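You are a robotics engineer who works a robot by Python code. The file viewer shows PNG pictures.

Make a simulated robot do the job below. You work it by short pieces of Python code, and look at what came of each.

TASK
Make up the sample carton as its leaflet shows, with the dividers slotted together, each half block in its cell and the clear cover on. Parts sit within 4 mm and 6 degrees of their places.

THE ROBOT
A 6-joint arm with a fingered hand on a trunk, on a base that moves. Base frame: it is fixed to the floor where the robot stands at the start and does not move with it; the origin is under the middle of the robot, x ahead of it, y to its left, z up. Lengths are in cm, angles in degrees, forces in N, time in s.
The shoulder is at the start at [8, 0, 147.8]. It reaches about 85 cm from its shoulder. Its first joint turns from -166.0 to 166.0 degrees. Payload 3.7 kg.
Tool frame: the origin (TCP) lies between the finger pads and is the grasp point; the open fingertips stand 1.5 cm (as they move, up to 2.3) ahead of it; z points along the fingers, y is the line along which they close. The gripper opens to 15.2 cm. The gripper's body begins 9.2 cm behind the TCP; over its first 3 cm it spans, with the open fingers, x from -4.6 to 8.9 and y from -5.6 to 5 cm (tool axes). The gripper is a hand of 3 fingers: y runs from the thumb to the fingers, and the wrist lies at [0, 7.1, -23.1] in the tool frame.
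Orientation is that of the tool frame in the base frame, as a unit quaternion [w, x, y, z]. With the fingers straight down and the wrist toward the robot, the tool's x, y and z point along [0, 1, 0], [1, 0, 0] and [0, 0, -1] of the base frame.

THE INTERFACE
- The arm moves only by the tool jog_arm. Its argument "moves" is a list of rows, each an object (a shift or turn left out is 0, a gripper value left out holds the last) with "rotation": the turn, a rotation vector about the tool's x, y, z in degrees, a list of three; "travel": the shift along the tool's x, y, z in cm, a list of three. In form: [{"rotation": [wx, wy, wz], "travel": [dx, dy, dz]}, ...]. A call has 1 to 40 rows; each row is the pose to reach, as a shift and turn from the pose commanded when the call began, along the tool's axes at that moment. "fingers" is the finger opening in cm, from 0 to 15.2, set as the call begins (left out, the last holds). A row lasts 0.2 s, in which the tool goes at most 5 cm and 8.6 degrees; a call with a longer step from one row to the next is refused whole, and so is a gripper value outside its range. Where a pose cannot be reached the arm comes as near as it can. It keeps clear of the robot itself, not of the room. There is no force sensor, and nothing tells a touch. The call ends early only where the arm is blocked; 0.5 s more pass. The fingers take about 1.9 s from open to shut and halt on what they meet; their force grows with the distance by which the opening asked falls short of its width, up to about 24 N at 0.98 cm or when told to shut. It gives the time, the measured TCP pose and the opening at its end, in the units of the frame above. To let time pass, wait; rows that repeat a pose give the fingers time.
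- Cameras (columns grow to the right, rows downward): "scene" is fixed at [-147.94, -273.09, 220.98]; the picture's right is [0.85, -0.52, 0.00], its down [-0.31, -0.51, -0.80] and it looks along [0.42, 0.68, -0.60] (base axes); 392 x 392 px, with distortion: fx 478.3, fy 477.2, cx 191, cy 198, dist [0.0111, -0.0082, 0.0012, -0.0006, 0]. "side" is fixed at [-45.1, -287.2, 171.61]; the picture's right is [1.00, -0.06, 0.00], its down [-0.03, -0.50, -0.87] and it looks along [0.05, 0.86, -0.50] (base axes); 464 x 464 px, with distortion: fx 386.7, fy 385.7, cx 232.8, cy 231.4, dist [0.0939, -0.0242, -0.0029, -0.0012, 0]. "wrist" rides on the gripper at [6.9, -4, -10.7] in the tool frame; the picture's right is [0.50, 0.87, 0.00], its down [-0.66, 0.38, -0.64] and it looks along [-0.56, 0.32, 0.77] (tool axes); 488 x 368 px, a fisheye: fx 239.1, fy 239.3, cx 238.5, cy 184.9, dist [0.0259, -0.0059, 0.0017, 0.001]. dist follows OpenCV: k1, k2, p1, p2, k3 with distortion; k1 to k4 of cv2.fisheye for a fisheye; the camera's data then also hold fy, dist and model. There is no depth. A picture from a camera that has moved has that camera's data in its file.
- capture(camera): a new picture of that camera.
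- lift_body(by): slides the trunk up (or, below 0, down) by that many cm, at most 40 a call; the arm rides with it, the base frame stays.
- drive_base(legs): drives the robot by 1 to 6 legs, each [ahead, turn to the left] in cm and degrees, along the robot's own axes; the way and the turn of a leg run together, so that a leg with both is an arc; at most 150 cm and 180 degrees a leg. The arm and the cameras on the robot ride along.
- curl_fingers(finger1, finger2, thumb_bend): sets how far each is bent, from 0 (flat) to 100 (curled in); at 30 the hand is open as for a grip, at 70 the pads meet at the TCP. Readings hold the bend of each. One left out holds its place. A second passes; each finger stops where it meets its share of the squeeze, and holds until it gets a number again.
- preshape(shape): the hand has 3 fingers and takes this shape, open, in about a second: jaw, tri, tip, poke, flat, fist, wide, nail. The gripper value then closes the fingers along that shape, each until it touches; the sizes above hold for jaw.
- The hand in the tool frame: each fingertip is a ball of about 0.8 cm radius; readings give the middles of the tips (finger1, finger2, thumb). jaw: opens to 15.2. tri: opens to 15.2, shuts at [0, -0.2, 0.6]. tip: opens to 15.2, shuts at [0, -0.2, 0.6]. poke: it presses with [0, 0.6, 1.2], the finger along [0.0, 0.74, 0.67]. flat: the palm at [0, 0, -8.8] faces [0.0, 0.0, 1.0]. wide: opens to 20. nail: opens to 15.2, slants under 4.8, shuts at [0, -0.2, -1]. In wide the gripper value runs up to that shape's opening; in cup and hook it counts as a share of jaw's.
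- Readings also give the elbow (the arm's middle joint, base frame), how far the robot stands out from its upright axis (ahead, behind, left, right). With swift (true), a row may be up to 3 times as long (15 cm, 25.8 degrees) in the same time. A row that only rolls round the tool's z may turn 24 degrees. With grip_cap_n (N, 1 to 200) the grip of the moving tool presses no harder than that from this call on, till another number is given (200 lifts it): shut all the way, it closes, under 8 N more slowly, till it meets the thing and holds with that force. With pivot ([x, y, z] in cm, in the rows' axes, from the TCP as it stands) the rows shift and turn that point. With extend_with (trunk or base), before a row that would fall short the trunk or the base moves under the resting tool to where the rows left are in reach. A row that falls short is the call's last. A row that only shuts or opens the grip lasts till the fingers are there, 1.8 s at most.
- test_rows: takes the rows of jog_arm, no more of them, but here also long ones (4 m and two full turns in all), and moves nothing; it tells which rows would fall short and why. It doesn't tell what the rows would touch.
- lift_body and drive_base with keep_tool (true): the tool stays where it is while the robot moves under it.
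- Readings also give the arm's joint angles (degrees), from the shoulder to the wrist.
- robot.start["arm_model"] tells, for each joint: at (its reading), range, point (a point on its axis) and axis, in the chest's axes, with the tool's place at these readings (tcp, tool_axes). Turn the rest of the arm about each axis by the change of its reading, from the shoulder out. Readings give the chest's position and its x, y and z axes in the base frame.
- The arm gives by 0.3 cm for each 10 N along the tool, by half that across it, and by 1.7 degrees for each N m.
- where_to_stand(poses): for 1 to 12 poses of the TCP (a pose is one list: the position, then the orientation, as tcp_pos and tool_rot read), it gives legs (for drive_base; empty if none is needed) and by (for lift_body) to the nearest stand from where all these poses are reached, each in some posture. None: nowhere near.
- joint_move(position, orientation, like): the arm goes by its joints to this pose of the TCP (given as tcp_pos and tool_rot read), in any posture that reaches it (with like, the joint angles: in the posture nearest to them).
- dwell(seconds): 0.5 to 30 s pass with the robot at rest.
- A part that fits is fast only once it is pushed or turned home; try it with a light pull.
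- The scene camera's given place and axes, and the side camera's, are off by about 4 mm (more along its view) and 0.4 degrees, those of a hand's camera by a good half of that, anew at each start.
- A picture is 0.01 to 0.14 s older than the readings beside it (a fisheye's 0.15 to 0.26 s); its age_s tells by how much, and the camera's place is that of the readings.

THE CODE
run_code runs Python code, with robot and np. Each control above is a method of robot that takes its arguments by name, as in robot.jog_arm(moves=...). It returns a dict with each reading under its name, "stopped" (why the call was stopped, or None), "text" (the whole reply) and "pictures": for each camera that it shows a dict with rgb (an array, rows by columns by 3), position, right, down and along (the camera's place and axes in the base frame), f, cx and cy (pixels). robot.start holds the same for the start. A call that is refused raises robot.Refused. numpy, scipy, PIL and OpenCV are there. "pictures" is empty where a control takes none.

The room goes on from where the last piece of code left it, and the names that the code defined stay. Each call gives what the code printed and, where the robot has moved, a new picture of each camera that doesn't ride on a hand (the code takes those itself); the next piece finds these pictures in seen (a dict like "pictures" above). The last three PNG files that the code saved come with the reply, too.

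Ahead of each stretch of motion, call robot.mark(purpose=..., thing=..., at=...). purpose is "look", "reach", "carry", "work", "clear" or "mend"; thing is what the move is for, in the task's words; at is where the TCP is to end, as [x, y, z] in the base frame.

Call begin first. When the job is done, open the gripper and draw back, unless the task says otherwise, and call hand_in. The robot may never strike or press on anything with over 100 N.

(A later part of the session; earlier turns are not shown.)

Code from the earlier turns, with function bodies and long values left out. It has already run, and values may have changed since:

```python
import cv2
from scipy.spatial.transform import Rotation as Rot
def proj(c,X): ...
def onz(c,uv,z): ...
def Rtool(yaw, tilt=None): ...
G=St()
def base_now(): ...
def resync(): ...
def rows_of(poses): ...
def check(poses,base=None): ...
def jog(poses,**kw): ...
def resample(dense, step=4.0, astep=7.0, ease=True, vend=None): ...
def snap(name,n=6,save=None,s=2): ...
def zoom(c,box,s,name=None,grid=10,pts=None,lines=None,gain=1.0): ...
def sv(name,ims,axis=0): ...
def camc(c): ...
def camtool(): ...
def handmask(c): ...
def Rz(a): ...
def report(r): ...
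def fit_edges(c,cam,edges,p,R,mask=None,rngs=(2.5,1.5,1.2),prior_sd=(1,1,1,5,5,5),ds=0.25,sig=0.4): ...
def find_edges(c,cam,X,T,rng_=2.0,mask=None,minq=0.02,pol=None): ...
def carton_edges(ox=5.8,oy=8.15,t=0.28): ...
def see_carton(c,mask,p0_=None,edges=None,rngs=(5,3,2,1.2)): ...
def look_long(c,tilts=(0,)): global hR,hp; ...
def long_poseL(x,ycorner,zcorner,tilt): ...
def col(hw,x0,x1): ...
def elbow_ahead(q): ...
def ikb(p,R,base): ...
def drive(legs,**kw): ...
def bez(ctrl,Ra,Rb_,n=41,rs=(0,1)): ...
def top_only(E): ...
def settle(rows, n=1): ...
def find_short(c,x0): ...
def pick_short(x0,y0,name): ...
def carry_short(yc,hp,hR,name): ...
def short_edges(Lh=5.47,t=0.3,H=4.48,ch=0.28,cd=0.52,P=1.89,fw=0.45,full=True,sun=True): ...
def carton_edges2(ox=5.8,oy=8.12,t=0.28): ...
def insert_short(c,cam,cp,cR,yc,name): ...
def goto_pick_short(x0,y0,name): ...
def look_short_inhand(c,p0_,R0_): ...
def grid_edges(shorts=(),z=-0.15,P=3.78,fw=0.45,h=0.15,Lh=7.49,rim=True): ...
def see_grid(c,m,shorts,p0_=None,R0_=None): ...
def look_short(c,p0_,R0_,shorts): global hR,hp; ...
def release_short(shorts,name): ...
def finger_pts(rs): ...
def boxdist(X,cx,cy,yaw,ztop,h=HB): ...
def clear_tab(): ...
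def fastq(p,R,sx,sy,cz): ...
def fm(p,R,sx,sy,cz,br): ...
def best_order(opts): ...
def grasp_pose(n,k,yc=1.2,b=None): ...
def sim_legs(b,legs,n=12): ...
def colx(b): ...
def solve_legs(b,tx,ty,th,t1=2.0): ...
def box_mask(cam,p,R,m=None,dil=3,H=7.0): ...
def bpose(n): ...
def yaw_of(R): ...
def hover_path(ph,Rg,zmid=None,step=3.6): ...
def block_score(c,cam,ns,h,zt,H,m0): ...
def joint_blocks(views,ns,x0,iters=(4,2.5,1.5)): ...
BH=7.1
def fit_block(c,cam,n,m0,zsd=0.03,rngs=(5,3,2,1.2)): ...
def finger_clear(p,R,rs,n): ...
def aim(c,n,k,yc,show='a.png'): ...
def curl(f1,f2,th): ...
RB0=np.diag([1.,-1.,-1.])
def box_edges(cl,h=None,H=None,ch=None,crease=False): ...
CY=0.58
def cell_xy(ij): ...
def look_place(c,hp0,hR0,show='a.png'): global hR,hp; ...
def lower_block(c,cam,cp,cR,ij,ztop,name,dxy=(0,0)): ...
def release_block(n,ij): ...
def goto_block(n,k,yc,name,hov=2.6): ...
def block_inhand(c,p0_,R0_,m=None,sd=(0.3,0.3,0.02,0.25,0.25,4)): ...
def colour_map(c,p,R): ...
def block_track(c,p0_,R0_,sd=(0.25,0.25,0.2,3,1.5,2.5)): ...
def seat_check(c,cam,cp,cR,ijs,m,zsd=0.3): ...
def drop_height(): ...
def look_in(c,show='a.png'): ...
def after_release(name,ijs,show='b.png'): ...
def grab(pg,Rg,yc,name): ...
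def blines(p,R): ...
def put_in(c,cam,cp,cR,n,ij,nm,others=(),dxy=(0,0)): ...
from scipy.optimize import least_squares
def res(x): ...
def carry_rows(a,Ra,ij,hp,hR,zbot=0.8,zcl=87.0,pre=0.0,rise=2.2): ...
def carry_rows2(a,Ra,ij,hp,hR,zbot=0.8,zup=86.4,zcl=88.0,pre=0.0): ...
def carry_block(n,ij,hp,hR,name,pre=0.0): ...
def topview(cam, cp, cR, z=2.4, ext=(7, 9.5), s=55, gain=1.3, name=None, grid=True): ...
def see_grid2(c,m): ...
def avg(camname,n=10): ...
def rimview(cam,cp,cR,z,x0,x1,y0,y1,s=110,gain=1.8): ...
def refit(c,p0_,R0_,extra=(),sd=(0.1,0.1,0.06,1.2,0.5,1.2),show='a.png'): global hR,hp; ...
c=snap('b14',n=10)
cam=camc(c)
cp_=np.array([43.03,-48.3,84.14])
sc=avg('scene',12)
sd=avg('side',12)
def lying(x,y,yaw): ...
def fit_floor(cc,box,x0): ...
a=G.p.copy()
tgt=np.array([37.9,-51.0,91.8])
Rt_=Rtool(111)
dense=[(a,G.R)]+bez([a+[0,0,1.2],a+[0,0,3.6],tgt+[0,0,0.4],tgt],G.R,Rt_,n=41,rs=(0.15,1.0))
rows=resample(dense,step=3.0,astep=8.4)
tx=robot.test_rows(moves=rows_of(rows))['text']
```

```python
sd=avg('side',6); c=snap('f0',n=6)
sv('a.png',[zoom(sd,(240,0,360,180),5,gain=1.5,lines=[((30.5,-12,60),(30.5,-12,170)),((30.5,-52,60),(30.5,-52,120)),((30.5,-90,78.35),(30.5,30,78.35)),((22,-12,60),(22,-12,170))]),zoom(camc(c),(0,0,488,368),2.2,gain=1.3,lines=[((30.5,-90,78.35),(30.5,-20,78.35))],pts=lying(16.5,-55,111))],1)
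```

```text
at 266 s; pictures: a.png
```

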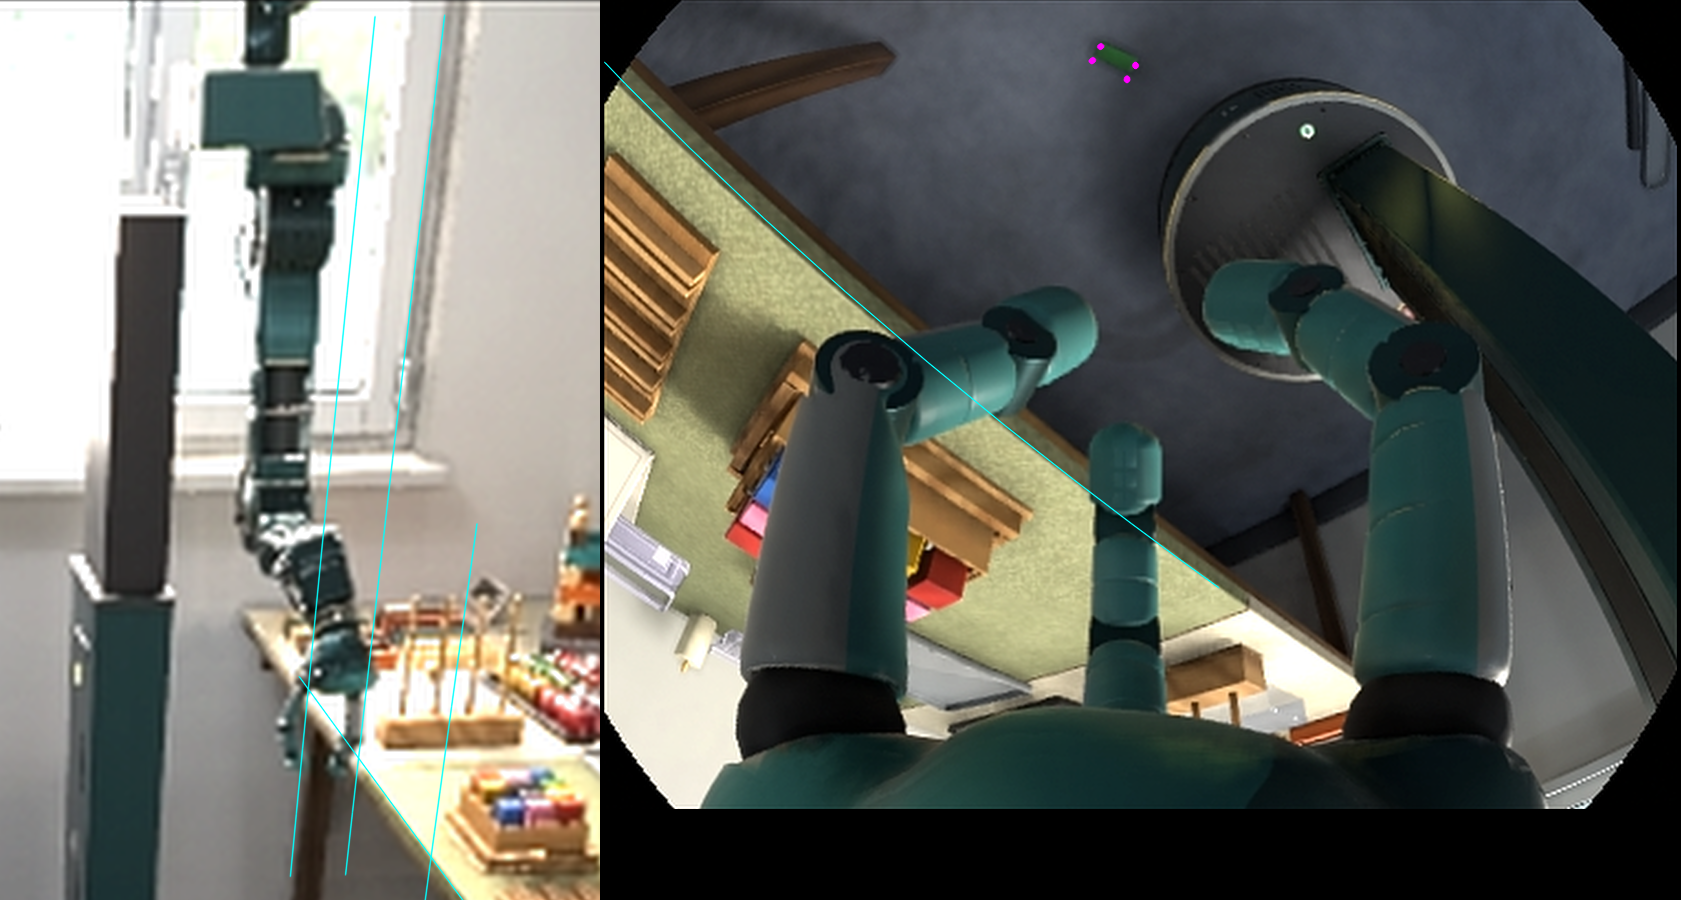

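```python
def lift(by,**kw):
    r=robot.lift_body(by=by,**kw); G.last=r; resync(); report(r); return r
lift(-40); 
if G.last['stopped'] is None: lift(-40)
c=snap('f1',n=8); cam=camc(c)
zoom(cam,(130,0,370,220),4,'a.png',gain=1.5,pts=lying(16.5,-55,111));
print(G.last['trunk travel left (down, up)'],base_now())
```

```text
t 271.8 stopped None tcp [ 15.89 -51.74  51.75] err [0. 0. 0.] rot err [0. 0. 0.] open 2.79 bend [58.0, 58.0, 65.0] q [92.5, 5.7, 0.0, 93.4, 16.0, -62.1, 155.1] cz 107.77
t 277.1 stopped None tcp [ 15.86 -51.85  11.84] err [0. 0. 0.] rot err [0. 0. 0.] open 2.79 bend [58.0, 58.0, 65.0] q [92.4, 5.6, 0.0, 93.5, 15.9, -62.1, 155.2] cz 67.78
[-3.9, 80.1] (5.86, -12.11, np.float64(1.4038868304575594), 67.78)
at 277 s; pictures: scene, side, a.png
```

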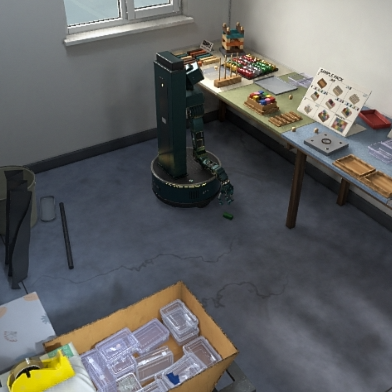

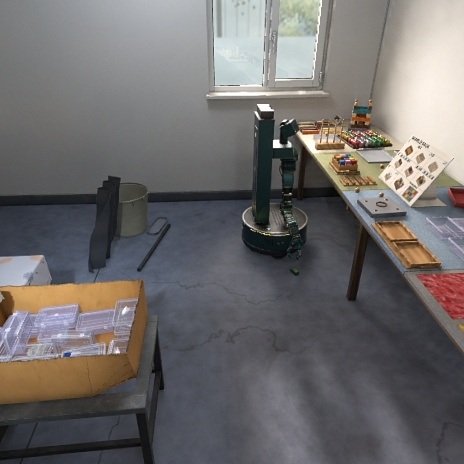

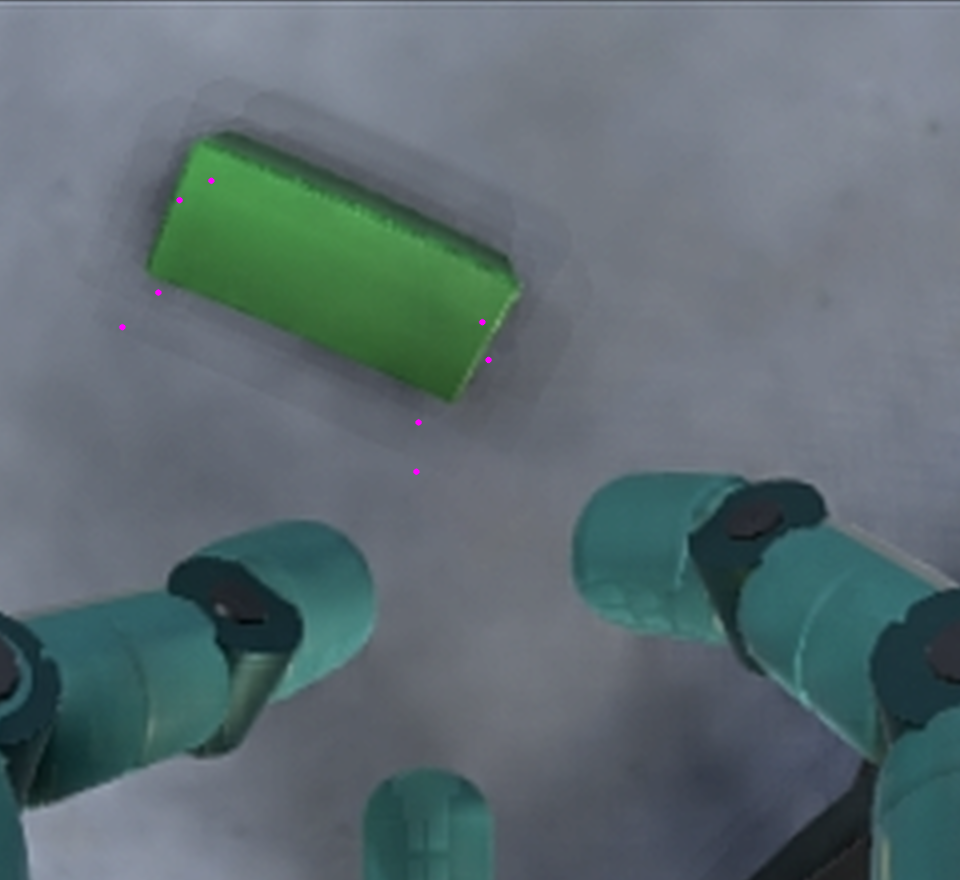

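```python
def Rly(yaw):
    # block frame while it lies: z (out of its top end) points along -tool y; x = tool x
    Rt_=Rtool(yaw); z=-Rt_[:,1]; x=Rt_[:,0]; return np.c_[x,np.cross(z,x),z]
def fit_lying(c,cam,p0,R0,m,sd=(1,1,0.15,0.3,0.3,5),rngs=(6,4,2.5,1.5)):
    E=box_edges(R0.T@(cam['position']-p0))
    return fit_edges(c,cam,E,p0,R0,m,rngs=rngs,prior_sd=sd,sig=0.7)
uvz=np.array([(200,138),(148,268),(452,403),(521,288)],float); uv=(uvz+0.5)/4-0.5+[130,0]
Q=onz(cam,uv,2.95); print(Q, np.linalg.norm(Q-np.roll(Q,1,0),axis=1))
e0=Q[:2].mean(0); e1=Q[2:].mean(0); yw=np.degrees(np.arctan2(*(e1-e0)[1::-1])); print(e0,e1,yw)
ctr=Q.mean(0); R0=Rly(yw); p0=np.r_[ctr[:2],1.5]+3.55*R0[:,2]
p,R,inf=fit_lying(c,cam,p0,R0,handmask(c)); print(p,R,inf['n'],inf['per'])
zoom(cam,(155,20,275,115),9,'a.png',gain=1.7,lines=inf['lines']);
```

```text
[[ 15.22 -59.48   2.95]
 [ 17.86 -58.28   2.95]
 [ 15.03 -51.9    2.95]
 [ 12.37 -53.04   2.95]] [7.05 2.91 6.98 2.89]
[ 16.54 -58.88   2.95] [ 13.7  -52.47   2.95] 113.88040891140436
[ 16.64 -58.9    1.53] [[-0.91 -0.    0.42]
 [-0.42 -0.   -0.91]
 [ 0.   -1.    0.  ]] 64 [-0.46, 0.17, 0.08, -0.05, -0.08, 0.18]
at 277 s; pictures: a.png
```

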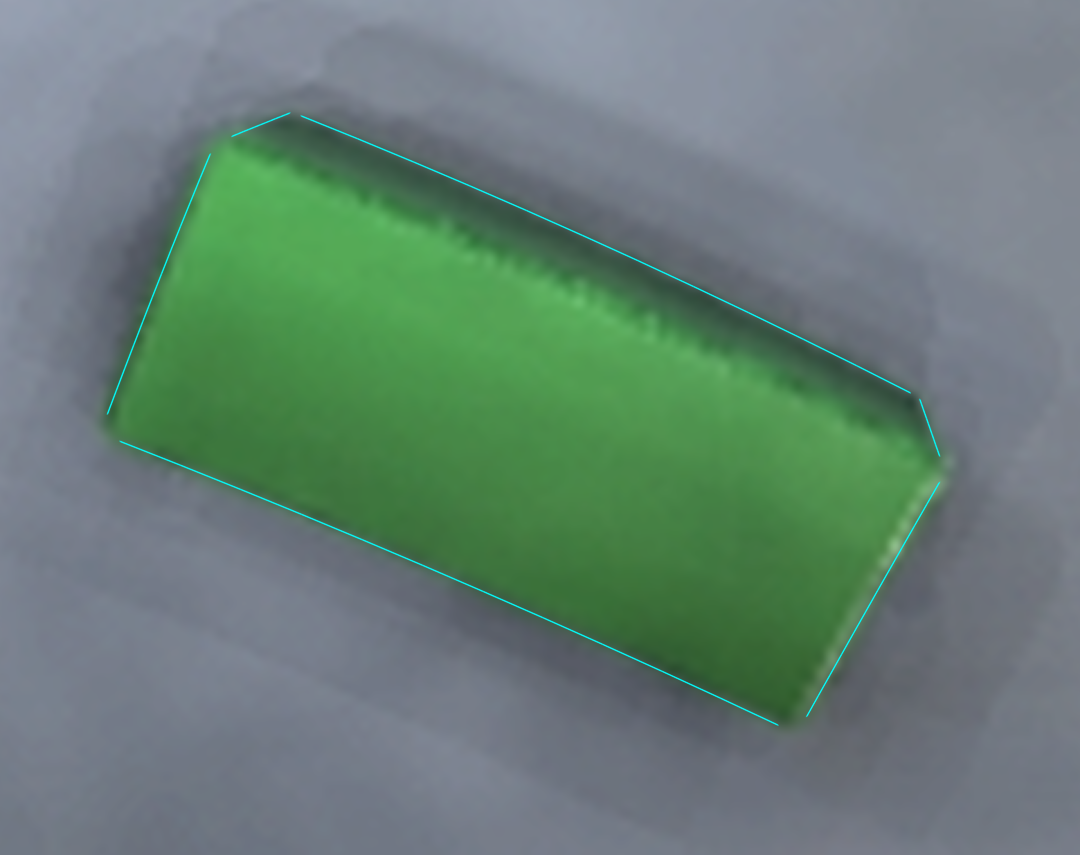

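```python
def floor_grasp(p,R,d=0.9):
    yw=np.degrees(np.arctan2(-R[1,2],-R[0,2])); Rg=Rtool(yw)
    return p+(d-1.28)*Rg[:,1]+[0,0,0.97],Rg
pF,RF=p,R
pg,Rg=floor_grasp(pF,RF); ph=pg+[0,0,2.7]
robot.mark(purpose='mend',thing='green half block on the floor',at=[float(v) for v in pg])
a=G.p
rows=settle(resample(bez([a,(a+ph)/2*[1,1,0]+[0,0,a[2]-1.5],ph+[0,0,2.0],ph],G.R,Rg,n=31,rs=(0,0.8)),step=2.6,astep=8))
print(len(rows),check(rows),ikb(pg,Rg,base_now()))
tx=robot.test_rows(moves=rows_of(rows+[(pg,Rg)]))['text']; print(tx)
if tx.startswith('every'):
    jog(rows); print(G.last['fingertips'])
    c=snap('f2',n=8); cam=camc(c)
    p,R,inf=fit_lying(c,cam,pF,RF,handmask(c)); print(p,np.degrees(np.arctan2(-R[1,2],-R[0,2])),inf['n'],inf['per'])
    zoom(cam,(170,40,370,220),5,'a.png',gain=1.5,lines=inf['lines'])
```

```text
7 17.595153258479343 (np.float64(23.582533551514324), array([ 91.41,  25.57,   0.  ,  42.71,  28.3 , -34.24, 136.73]))
every row is in reach
fingertips at the last pose, as now bent (base frame): [[13.7, -58.8, 1.7], [18.6, -56.6, 1.8], [17.5, -60.7, 1.8]]
t 278.7 stopped None tcp [ 16.61 -59.15   5.03] err [-0.19  0.09 -0.17] rot err [ 0.02 -0.11  0.05] open 2.79 bend [58.0, 58.0, 65.0] q [91.9, 22.3, 0.0, 54.3, 24.1, -42.1, 142.0] cz 67.78
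[[2.74, 1.58, 0.65], [-2.69, 1.55, 0.57], [-0.03, -1.64, 0.6]]
[ 16.66 -58.77   1.64] 114.52094430953574 41 [0.08, -0.0, None, -0.04, -0.01, 0.06]
at 279 s; pictures: scene, side, a.png
```

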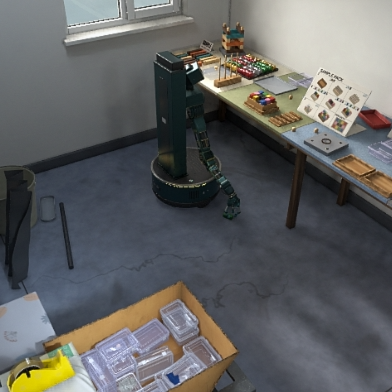

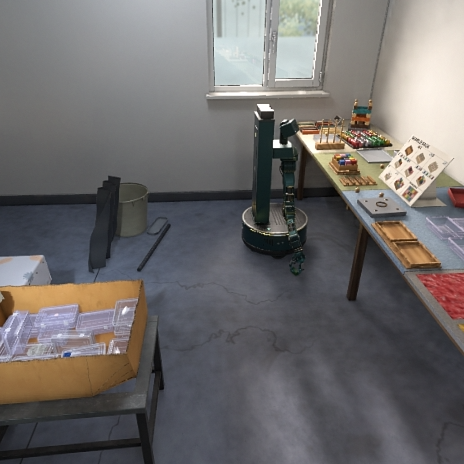

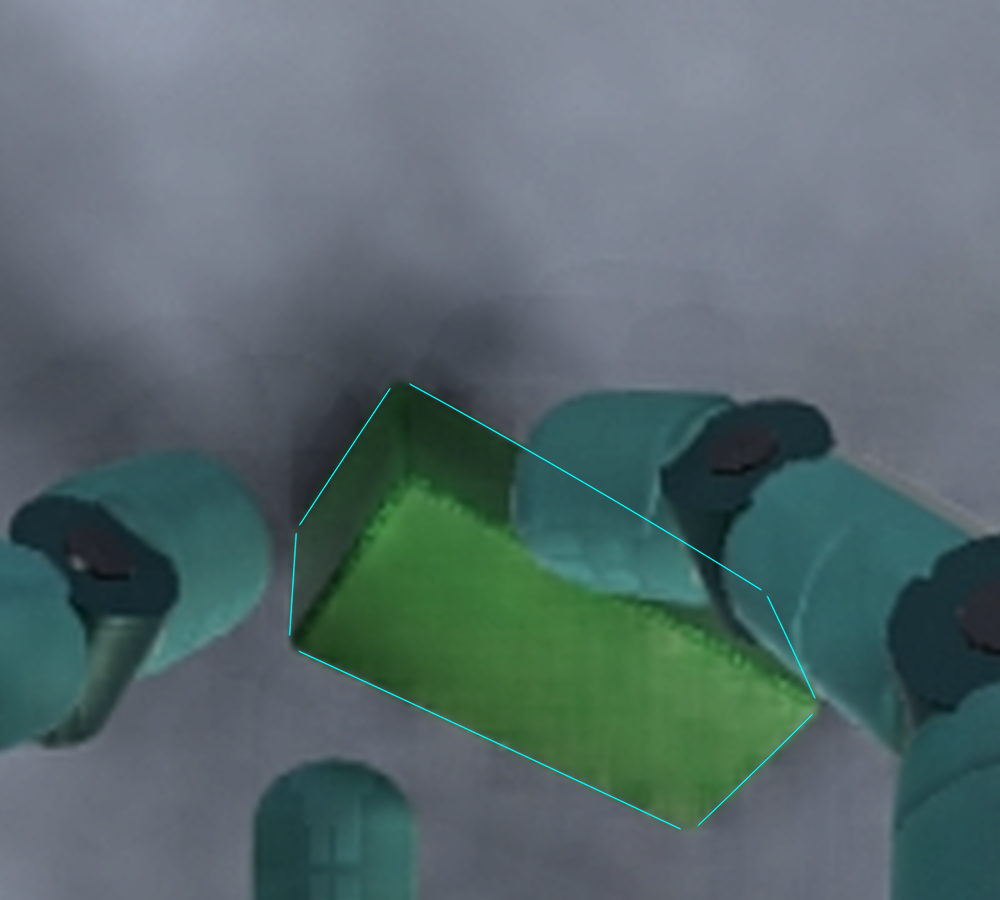

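```python
p[2]=1.58
pgm,Rgm=floor_grasp(p,R)
pg=c['cmd'][0]+(pgm-cam['p']); Rg=Rgm@cam['Rt'].T@c['cmd'][1]
print(pg,pgm,cam['p'])
jog([(G.p+(pg-G.p)*np.array([a_,a_,b_]),Rg) for a_,b_ in ((1,0.28),(1,0.62),(1,0.9),(1,1))])
r=robot.curl_fingers(finger1=70,finger2=70); report(r); print(r['fingertips'])
c=snap('f3',n=8); ct=camtool(); ct['rgb']=c['rgb']
RL0=np.array([[1,0,0],[0,0,-1],[0,1,0.]])   # lying block in the tool frame
RL0=Rtool(0).T@Rly(0)
pl,Rl,inf=fit_lying(c,ct,np.array([0,0.38,0.97]),RL0,handmask(c),sd=(0.3,0.3,0.2,0.4,0.4,3),rngs=(4,2.5,1.5))
print(pl,np.degrees(Rot.from_matrix(Rl@RL0.T).as_rotvec()),inf['n'],inf['per'])
zoom(ct,(170,40,370,240),4.5,'a.png',gain=1.6,lines=inf['lines']);
```

```text
[ 16.95 -59.33   2.7 ] [ 16.82 -59.11   2.55] [ 16.67 -59.03   5.05]
t 279.8 stopped None tcp [ 16.93 -59.24   2.46] err [-0.02  0.09 -0.24] rot err [-0.16 -0.08 -0.03] open 2.79 bend [58.0, 58.0, 65.0] q [91.3, 25.3, 0.0, 43.0, 28.3, -33.9, 136.6] cz 67.78
t 281.1 stopped None tcp [ 16.94 -59.23   2.49] err [-0.01  0.1  -0.21] rot err [-0.27 -0.1  -0.03] open 2.24 bend [60.0, 60.0, 65.0] q [91.3, 25.2, 0.0, 43.1, 28.3, -34.0, 136.7] cz 67.78
[[2.18, 1.29, 0.96], [-2.25, 1.26, 0.74], [-0.03, -1.64, 0.6]]
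[0.02 0.4  0.74] [-0.11 -0.04 -0.54] 28 [-0.03, -0.09, None, 0.06, -0.13, 0.01]
at 281 s; pictures: scene, side, a.png
```

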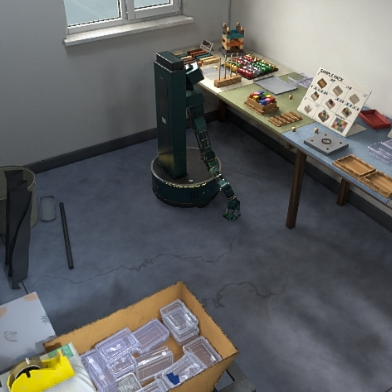

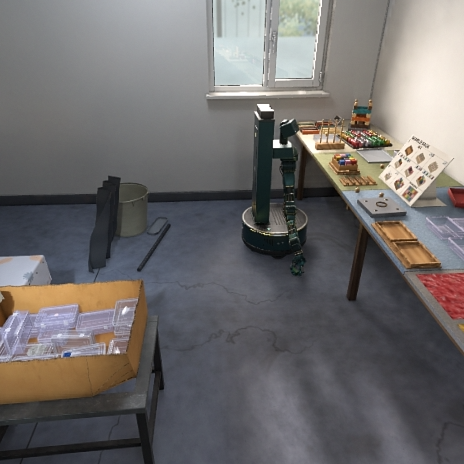

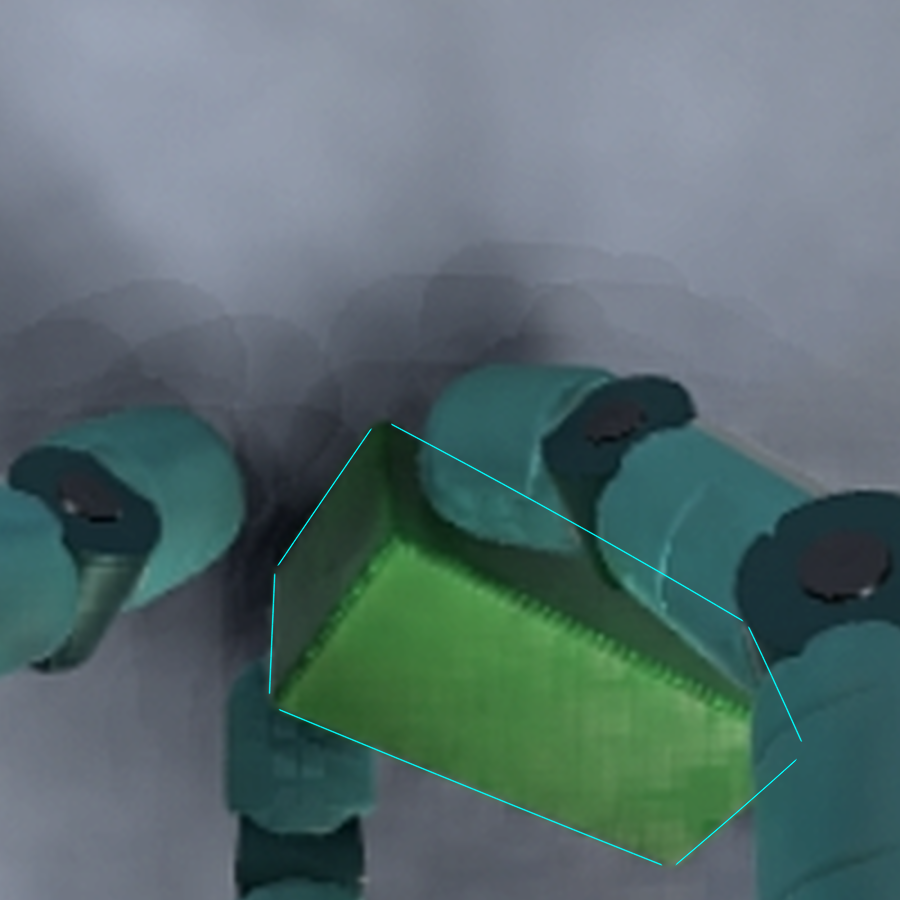

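```python
a=G.p.copy(); yv=G.R[:,1]; rows=[]
for th in (6,18,32,46,60,72,82,89,90):
    t=np.radians(th); dy=-6.12*np.cos(t)+1.39*np.sin(t)+6.12; dz=6.12*np.sin(t)+1.39*np.cos(t)-1.39
    rows.append((a+dy*yv+[0,0,dz+0.05*np.sin(t)],G.R))
rows.append(rows[-1]); print(check(rows))
robot.mark(purpose='mend',thing='green half block',at=[float(v) for v in rows[-1][0]])
jog(rows); print(G.last['fingertips'])
c=snap('f4',n=8); ct=camtool(); ct['rgb']=c['rgb']
hp0,hR0,inf=block_inhand(c,np.array([0,1.4,0.0]),RB0,sd=(0.3,0.3,0.2,2,1,3))
sv('a.png',[zoom(ct,(110,0,420,300),2.5,gain=1.4),zoom(ct,(200,80,305,215),5.5,lines=inf['lines'],gain=1.7)],1)
```

```text
22.23808577696672
t 283.3 stopped None tcp [ 13.76 -52.5    7.19] err [-0.07 -0.   -0.29] rot err [-0.27 -0.1  -0.03] open 2.12 bend [61.0, 61.0, 65.0] q [96.5, 7.6, 0.0, 80.9, 23.0, -54.3, 142.5] cz 67.78
[[2.08, 1.19, 0.94], [-2.16, 1.19, 0.97], [-0.03, -1.64, 0.6]]
in hand [ 0.08  0.71 -0.29] [-7.13 -0.83  0.32] 46 0.27 [0.42, -0.23, -0.23, 0.03, 0.05, -0.19, 1.03, -0.4]
at 283 s; pictures: scene, side, a.png
```

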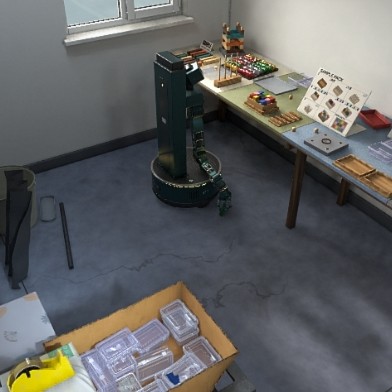

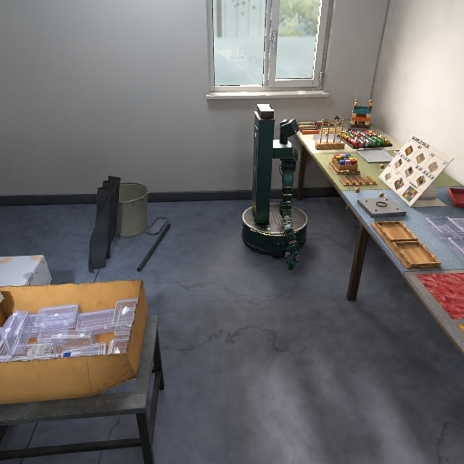

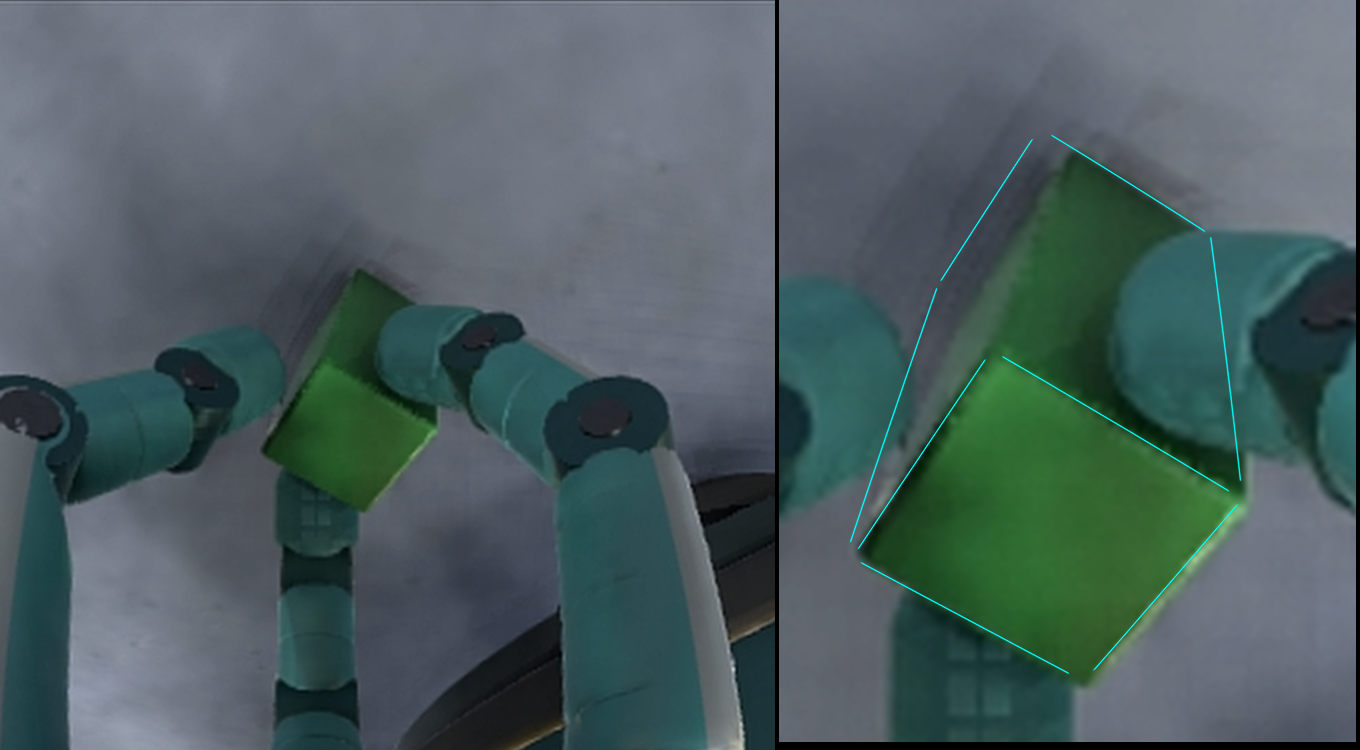

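```python
def corner_fit(c,uvz,s_,org,idx,x0):
    ct=camtool(); uv=(np.array(uvz,float)+0.5)/s_-0.5+org; h=1.45
    T=np.array([(h,-h,0),(h,h,0),(-h,h,0),(-h,-h,0),(h,-h,7.05),(h,h,7.05),(-h,-h,7.05)])[list(idx)]
    s=least_squares(lambda x:(proj(ct,x[:3]+T@Rot.from_rotvec(np.radians(x[3:])).as_matrix().T)-uv).ravel(),x0); print(s.x,np.round(s.fun,1))
    return s.x[:3],Rot.from_rotvec(np.radians(s.x[3:])).as_matrix()@RB0
p0_,R0_=corner_fit(c,[(997-779,352),(1245-779,503),(1085-779,685),(858-779,555),(1072-779,150)],5.5,(200,80),range(5),[0,1,0,-10,0,0])
hp0,hR0,inf=block_inhand(c,p0_,R0_,sd=(0.15,0.15,0.15,1.5,1,2))
cam=camc(c); Pp=cam['p']+cam['Rt']@hp0; PR=cam['Rt']@hR0
print([np.round(Pp+PR@[1.45*sx,1.45*sy,-BH],2) for sx in (1,-1) for sy in (1,-1)])
print('pinch in block frame',[np.round(hR0.T@(np.array(t)-hp0),2) for t in G.last['fingertips']])
zoom(ct,(200,80,305,215),6.5,'a.png',lines=inf['lines'],gain=1.7);
```

```text
[ -0.07   0.87  -0.05 -10.54  -0.35   0.08] [-0.  -0.3 -0.3  0.3  0.2  0.1  0.2 -0.  -0.1 -0.1]
in hand [ 0.02  0.72 -0.18] [-12.    -0.71  -1.22] 52 0.15 [0.13, -0.16, 0.02, -0.03, 0.01, 0.63, 1.1, -0.02]
[array([ 12.27, -52.28,   0.09]), array([ 11.03, -49.72,   0.68]), array([ 14.88, -51.02,   0.12]), array([ 13.65, -48.47,   0.71])]
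pinch in block frame [array([ 2.07, -0.27, -1.18]), array([-2.17, -0.17, -1.25]), array([ 0.01,  2.47, -0.28])]
at 283 s; pictures: a.png
```

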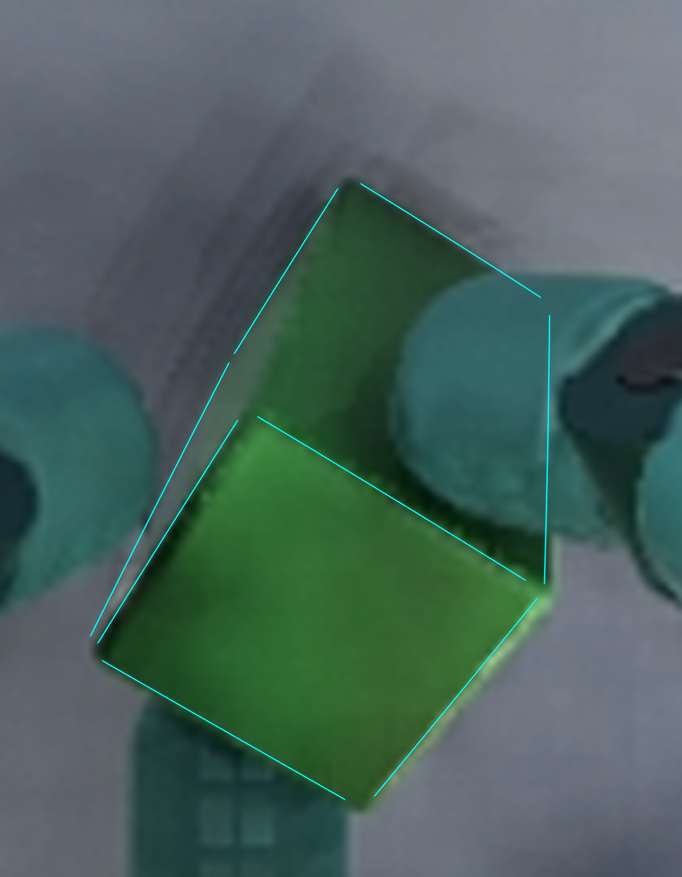

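```python
a=G.p.copy()
rows=[(a+dy*yv+[0,0,dz],G.R) for dy,dz in ((0.35,-0.14),(0.8,-0.26),(1.15,-0.33),(1.15,-0.33))]
jog(rows); print(G.last['fingertips'])
c=snap('f5',n=8); ct=camtool(); ct['rgb']=c['rgb']
best=None
for t_ in (0,-4,-8):
    R1=Rot.from_rotvec(np.radians([t_,0,0])).as_matrix()@RB0; p1=np.array([0,1.19,0.95])-R1@[0,-0.2,-1.25]
    hp_,hR_,inf_=block_inhand(c,p1,R1,sd=(0.15,0.2,0.15,2,1,2))
    s_=np.mean([min(abs(v),1.5) if v is not None else 0.7 for v in inf_['per']])-0.003*inf_['n']
    if best is None or s_<best[0]: best=(s_,hp_,hR_,inf_)
_,hp0,hR0,inf=best
sv('a.png',[zoom(ct,(110,0,420,300),2.5,gain=1.4),zoom(ct,(200,80,305,215),5.5,lines=inf['lines'],gain=1.7)],1)
```

```text
t 284.2 stopped None tcp [ 13.32 -51.38   6.81] err [-0.03  0.07 -0.34] rot err [-0.27 -0.1  -0.03] open 2.11 bend [61.0, 61.0, 65.0] q [97.3, 5.9, 0.0, 82.4, 23.5, -54.4, 141.5] cz 67.78
[[2.1, 1.15, 0.97], [-2.16, 1.19, 0.97], [-0.03, -1.64, 0.6]]
in hand [ 0.    1.07 -0.32] [ 2.8  -0.2   0.25] 49 0.18 [0.03, 0.11, 0.08, -0.04, 0.02, 0.42, 0.1, 0.39]
in hand [ 0.01  0.95 -0.36] [-2.43 -0.15 -0.29] 51 0.29 [0.58, 0.04, 0.04, 0.06, 0.04, 0.92, 0.89, 0.4]
in hand [ 0.02  0.93 -0.39] [-2.58 -0.23 -0.33] 52 0.26 [0.4, 0.09, 0.04, 0.11, 0.05, 0.84, 0.73, 0.52]
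at 284 s; pictures: scene, side, a.png
```

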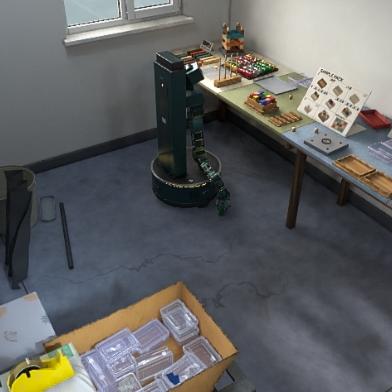

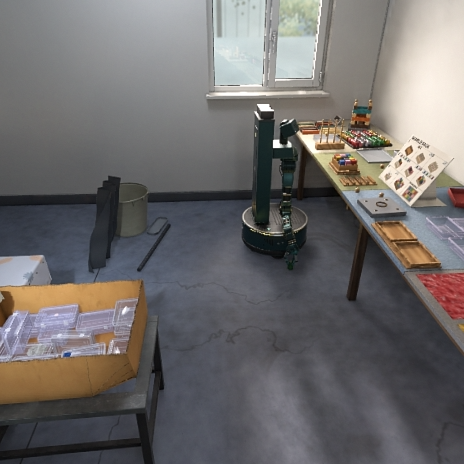

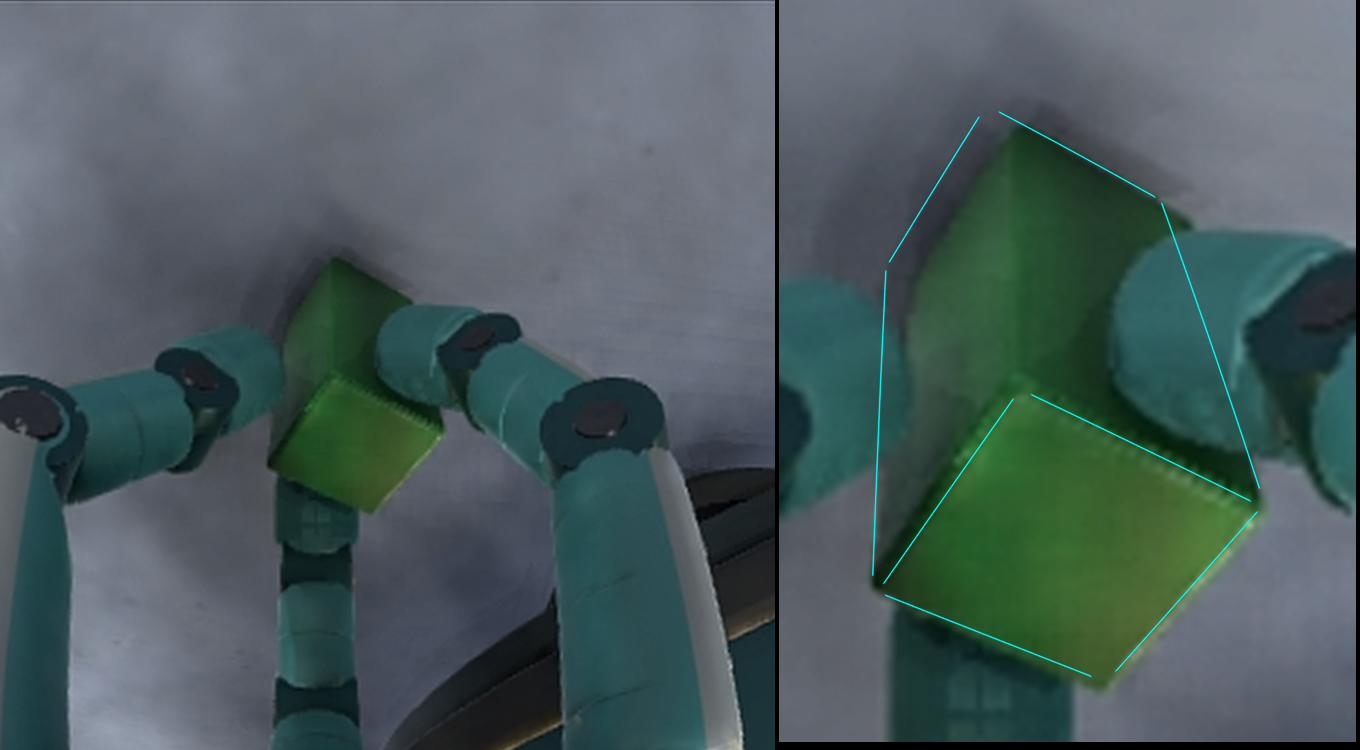

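```python
hp0=np.array([0.01,0.95,-0.36]); hR0=Rot.from_rotvec(np.radians([-2.4,-0.15,-0.3])).as_matrix()@RB0
print(list(G.pics.keys()))
for k_ in ('w1','w2'):
    cc=camc(G.pics[k_]); print(k_,cc['p'],cc['position'])
sv('a.png',[zoom(camc(G.pics[k_]),(0,0,488,368),2,gain=1.2,pts=np.array([[47.8,12.1,85]])) for k_ in ('w1','w2')],1)
sc=avg('scene',10); sd=avg('side',10)
sv('b.png',[zoom(sc,(175,20,275,120),9,gain=1.2,pts=np.array([[47.8,12.1,85]])),zoom(sd,(285,85,395,185),9,gain=1.2,pts=np.array([[47.8,12.1,85]]))],1)
```

```text
['w0', 'w1', 'w2', 'w3', 'w4', 'w5', 'w6', 'w7', 'w8', 'w9', 'w10', 'w11', 'w12', 'w13', 'w14', 'w15', 'w16', 'w17', 'w18', 'w19', 'w20', 'w21', 'w22', 'w23', 'w24', 'w25', 's1a', 's1b', 's1c', 's1d', 's2a', 's2b', 's2c', 's2d', 's3a', 's3b', 's3c', 's3d', 't0', 't1', 'b0', 'b1', 'b2', 'b3', 'b4', 'y0', 'y1', 'y2', 'y3', 'y4', 'u0', 'u1', 'u2', 'u3', 'u4', 'g0', 'g1', 'g2', 'g3', 'g4', 'k0', 'k1', 'k2', 'k3', 'k4', 'p0', 'p1', 'p2', 'p3', 'p4', 'p10', 'p11', 'p12', 'p13', 'p14', 'k20', 'k21', 'k22', 'k23', 'k24', 'r20', 'r21', 'r22', 'r22b', 'r23', 'r24', 'y10', 'y11', 'y12', 'y13', 'y14', 'y14b', 'g20', 'g21', 'g22', 'g23', 'g24', 'b10', 'b11', 'b12', 'b12b', 'b13', 'b14', 'f0', 'f1', 'f2', 'f3', 'f4', 'f5']
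w1 [ 49.67 -27.22 108.07] [ 40.36 -26.57 117.46]
w2 [ 57.35  10.49 110.85] [ 50.8    2.79 119.39]
at 284 s; pictures: a.png, b.png
```

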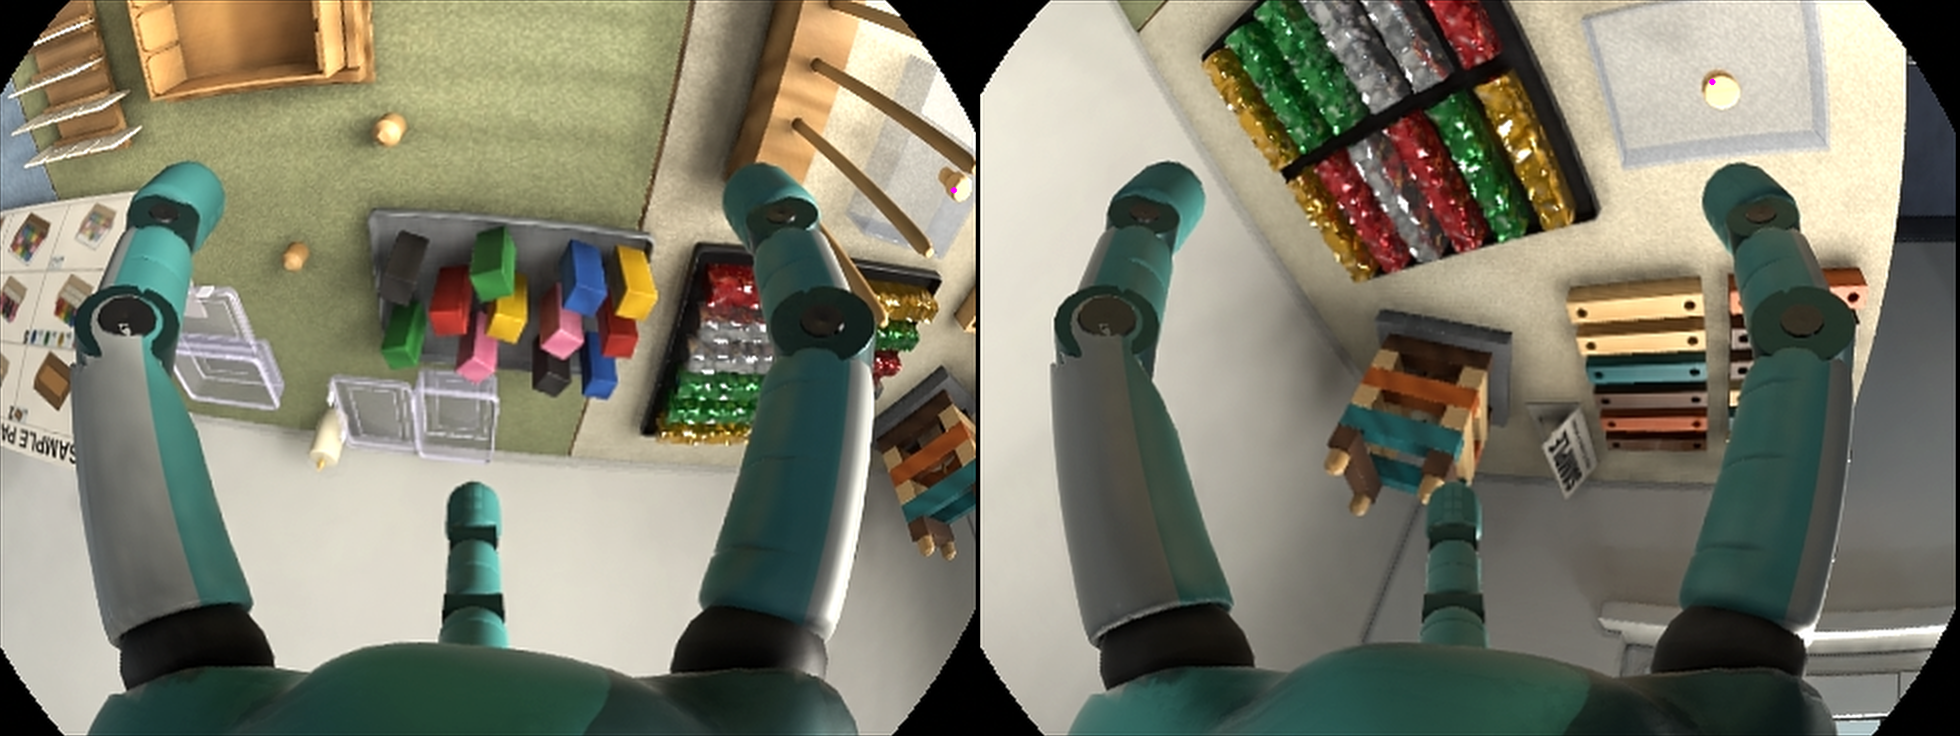

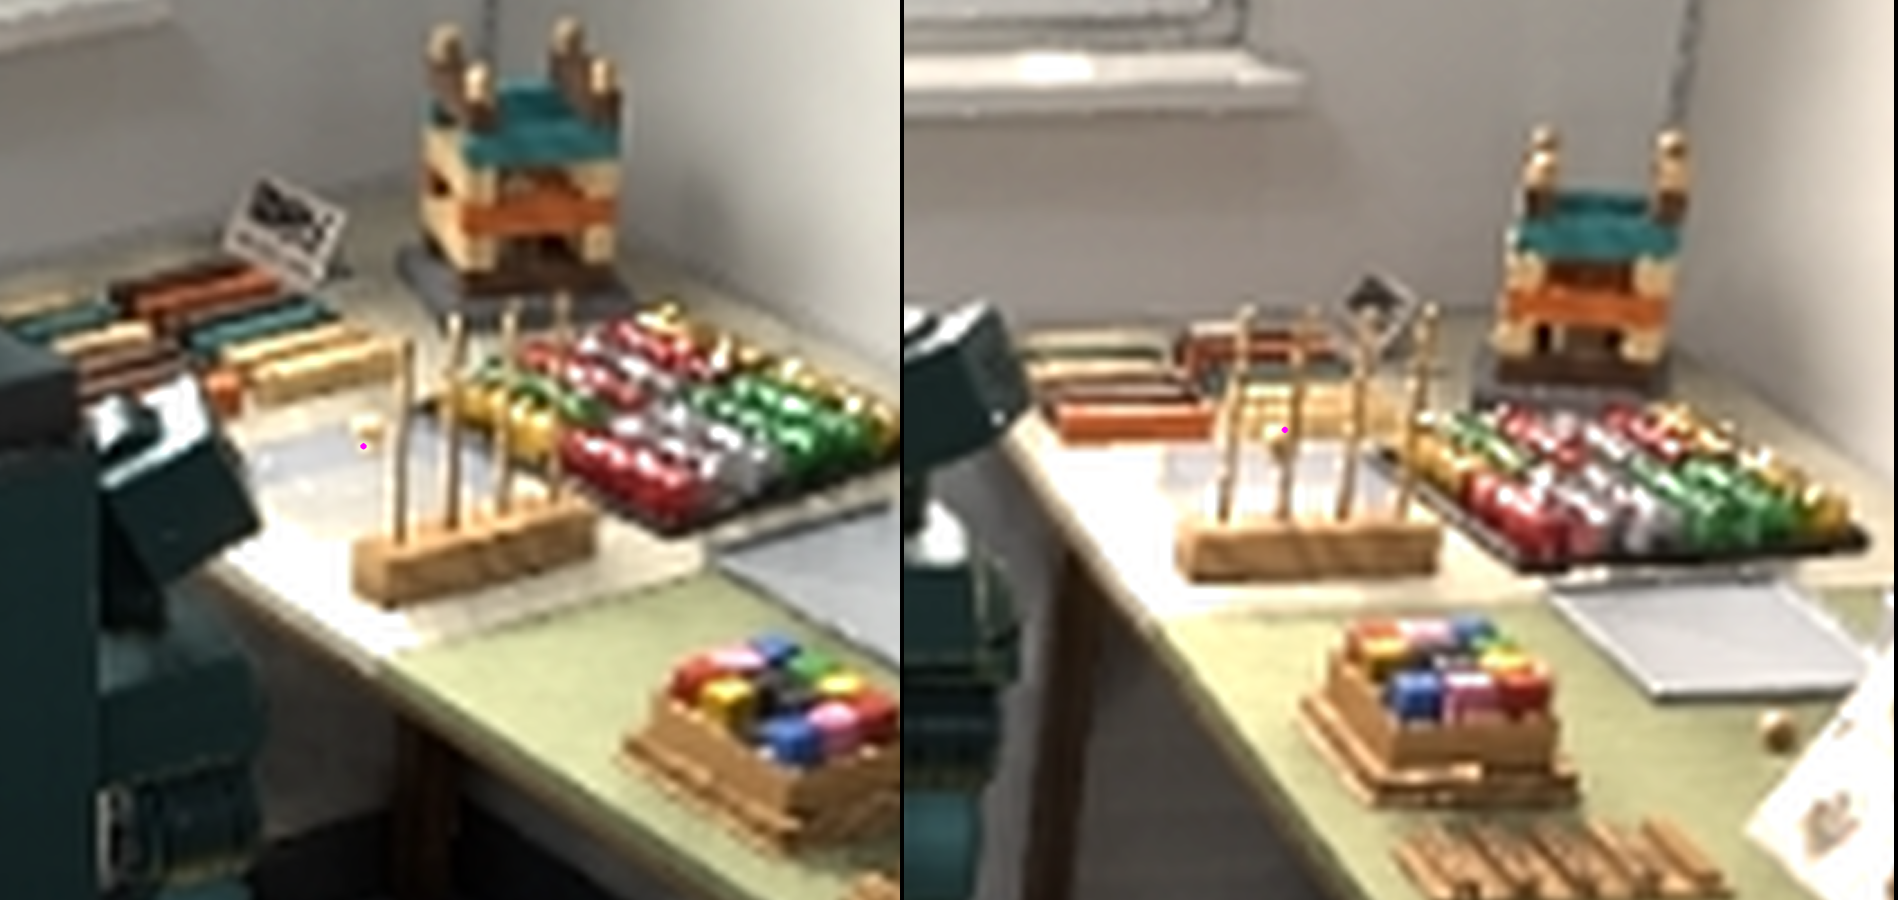

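```python
for bx in (27.8,24,20,16):
    base=(bx,-11.53-(27.83-bx)*0.026,1.4,147.8); o=[]
    for p_,yw in (((40.3,-50.1,95),180),((40.3,-50.1,88.5),180),((47.8,12.1,85),270),((47.8,12.1,95),270),((62,10,96),258),((71,-5,96),230),((66,-25,97),200),((43.1,-48.2,97),180.6),((43.1,-48.2,90),180.6)):
        m_,q_=ikb(np.array(p_,float),Rtool(yw),base); o.append(round(float(m_),1))
    print(bx,o)
```

```text
27.8 [13.1, 21.4, 14.9, 14.3, 32.2, 33.9, 28.7, 11.1, 22.5]
24 [16.6, 25.2, 18.5, 18.1, 33.0, 35.2, 31.4, 14.9, 26.4]
20 [20.5, 29.2, 24.9, 24.5, 33.2, 37.6, 34.4, 18.9, 30.6]
16 [24.4, 33.4, 33.0, 32.1, 34.3, 40.9, 35.1, 23.0, 34.8]
at 284 s; pictures: none, as the robot has not moved
```

```python
robot.mark(purpose='carry',thing='green half block',at=[40.3,-50.1,88.9])
a=G.p.copy(); tgt=np.array([16.0,-50.6,15.2]); Rt_=Rtool(160)
rows=resample([(a,G.R)]+bez([a+[0,0,1.2],a+[0,0,5],tgt-[0,0,2],tgt],G.R,Rt_,n=41,rs=(0.0,1.0)),step=2.5,astep=7)
rows.append(rows[-1]); print(len(rows),check(rows))
tx=robot.test_rows(moves=rows_of(rows))['text']; print(tx)
if tx.startswith('every'):
    jog(rows); print(G.last['fingertips'],G.last['elbow'])
    c=snap('f6',n=6); ct=camtool(); ct['rgb']=c['rgb']
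    p,R,inf=block_track(c,hp0,hR0)
    sv('a.png',[zoom(ct,(110,0,420,300),2.5,gain=1.4),zoom(ct,(200,80,305,215),5.5,lines=inf['lines'],gain=1.7)],1)
```

```text
9 20.327925192552964
every row is in reach
fingertips at the last pose, as now bent (base frame): [[14.2, -52.0, 14.1], [15.6, -48.1, 14.2], [17.6, -51.1, 14.5]]
t 286.3 stopped None tcp [ 15.95 -50.47  15.1 ] err [-0.05  0.13 -0.1 ] rot err [-0.    0.   -0.11] open 2.12 bend [61.0, 61.0, 65.0] q [98.6, 11.4, 0.0, 92.8, 38.8, -92.9, 108.9] cz 67.78
[[2.1, 1.15, 0.97], [-2.16, 1.19, 0.97], [-0.03, -1.64, 0.6]] [12.53, -22.21, 35.17]
  by colour [-0.09  1.06 -0.32] [-4.76 -0.82 -1.02] 32 [0.13, -0.09, 0.14, None, None, 0.37]
in hand [-0.08  1.03 -0.32] [-4.25 -0.07 -0.27] 46 0.18 [-0.11, 0.01, 0.05, 0.05, -0.64, None, 0.15, -0.45]
at 286 s; pictures: scene, side, a.png
```

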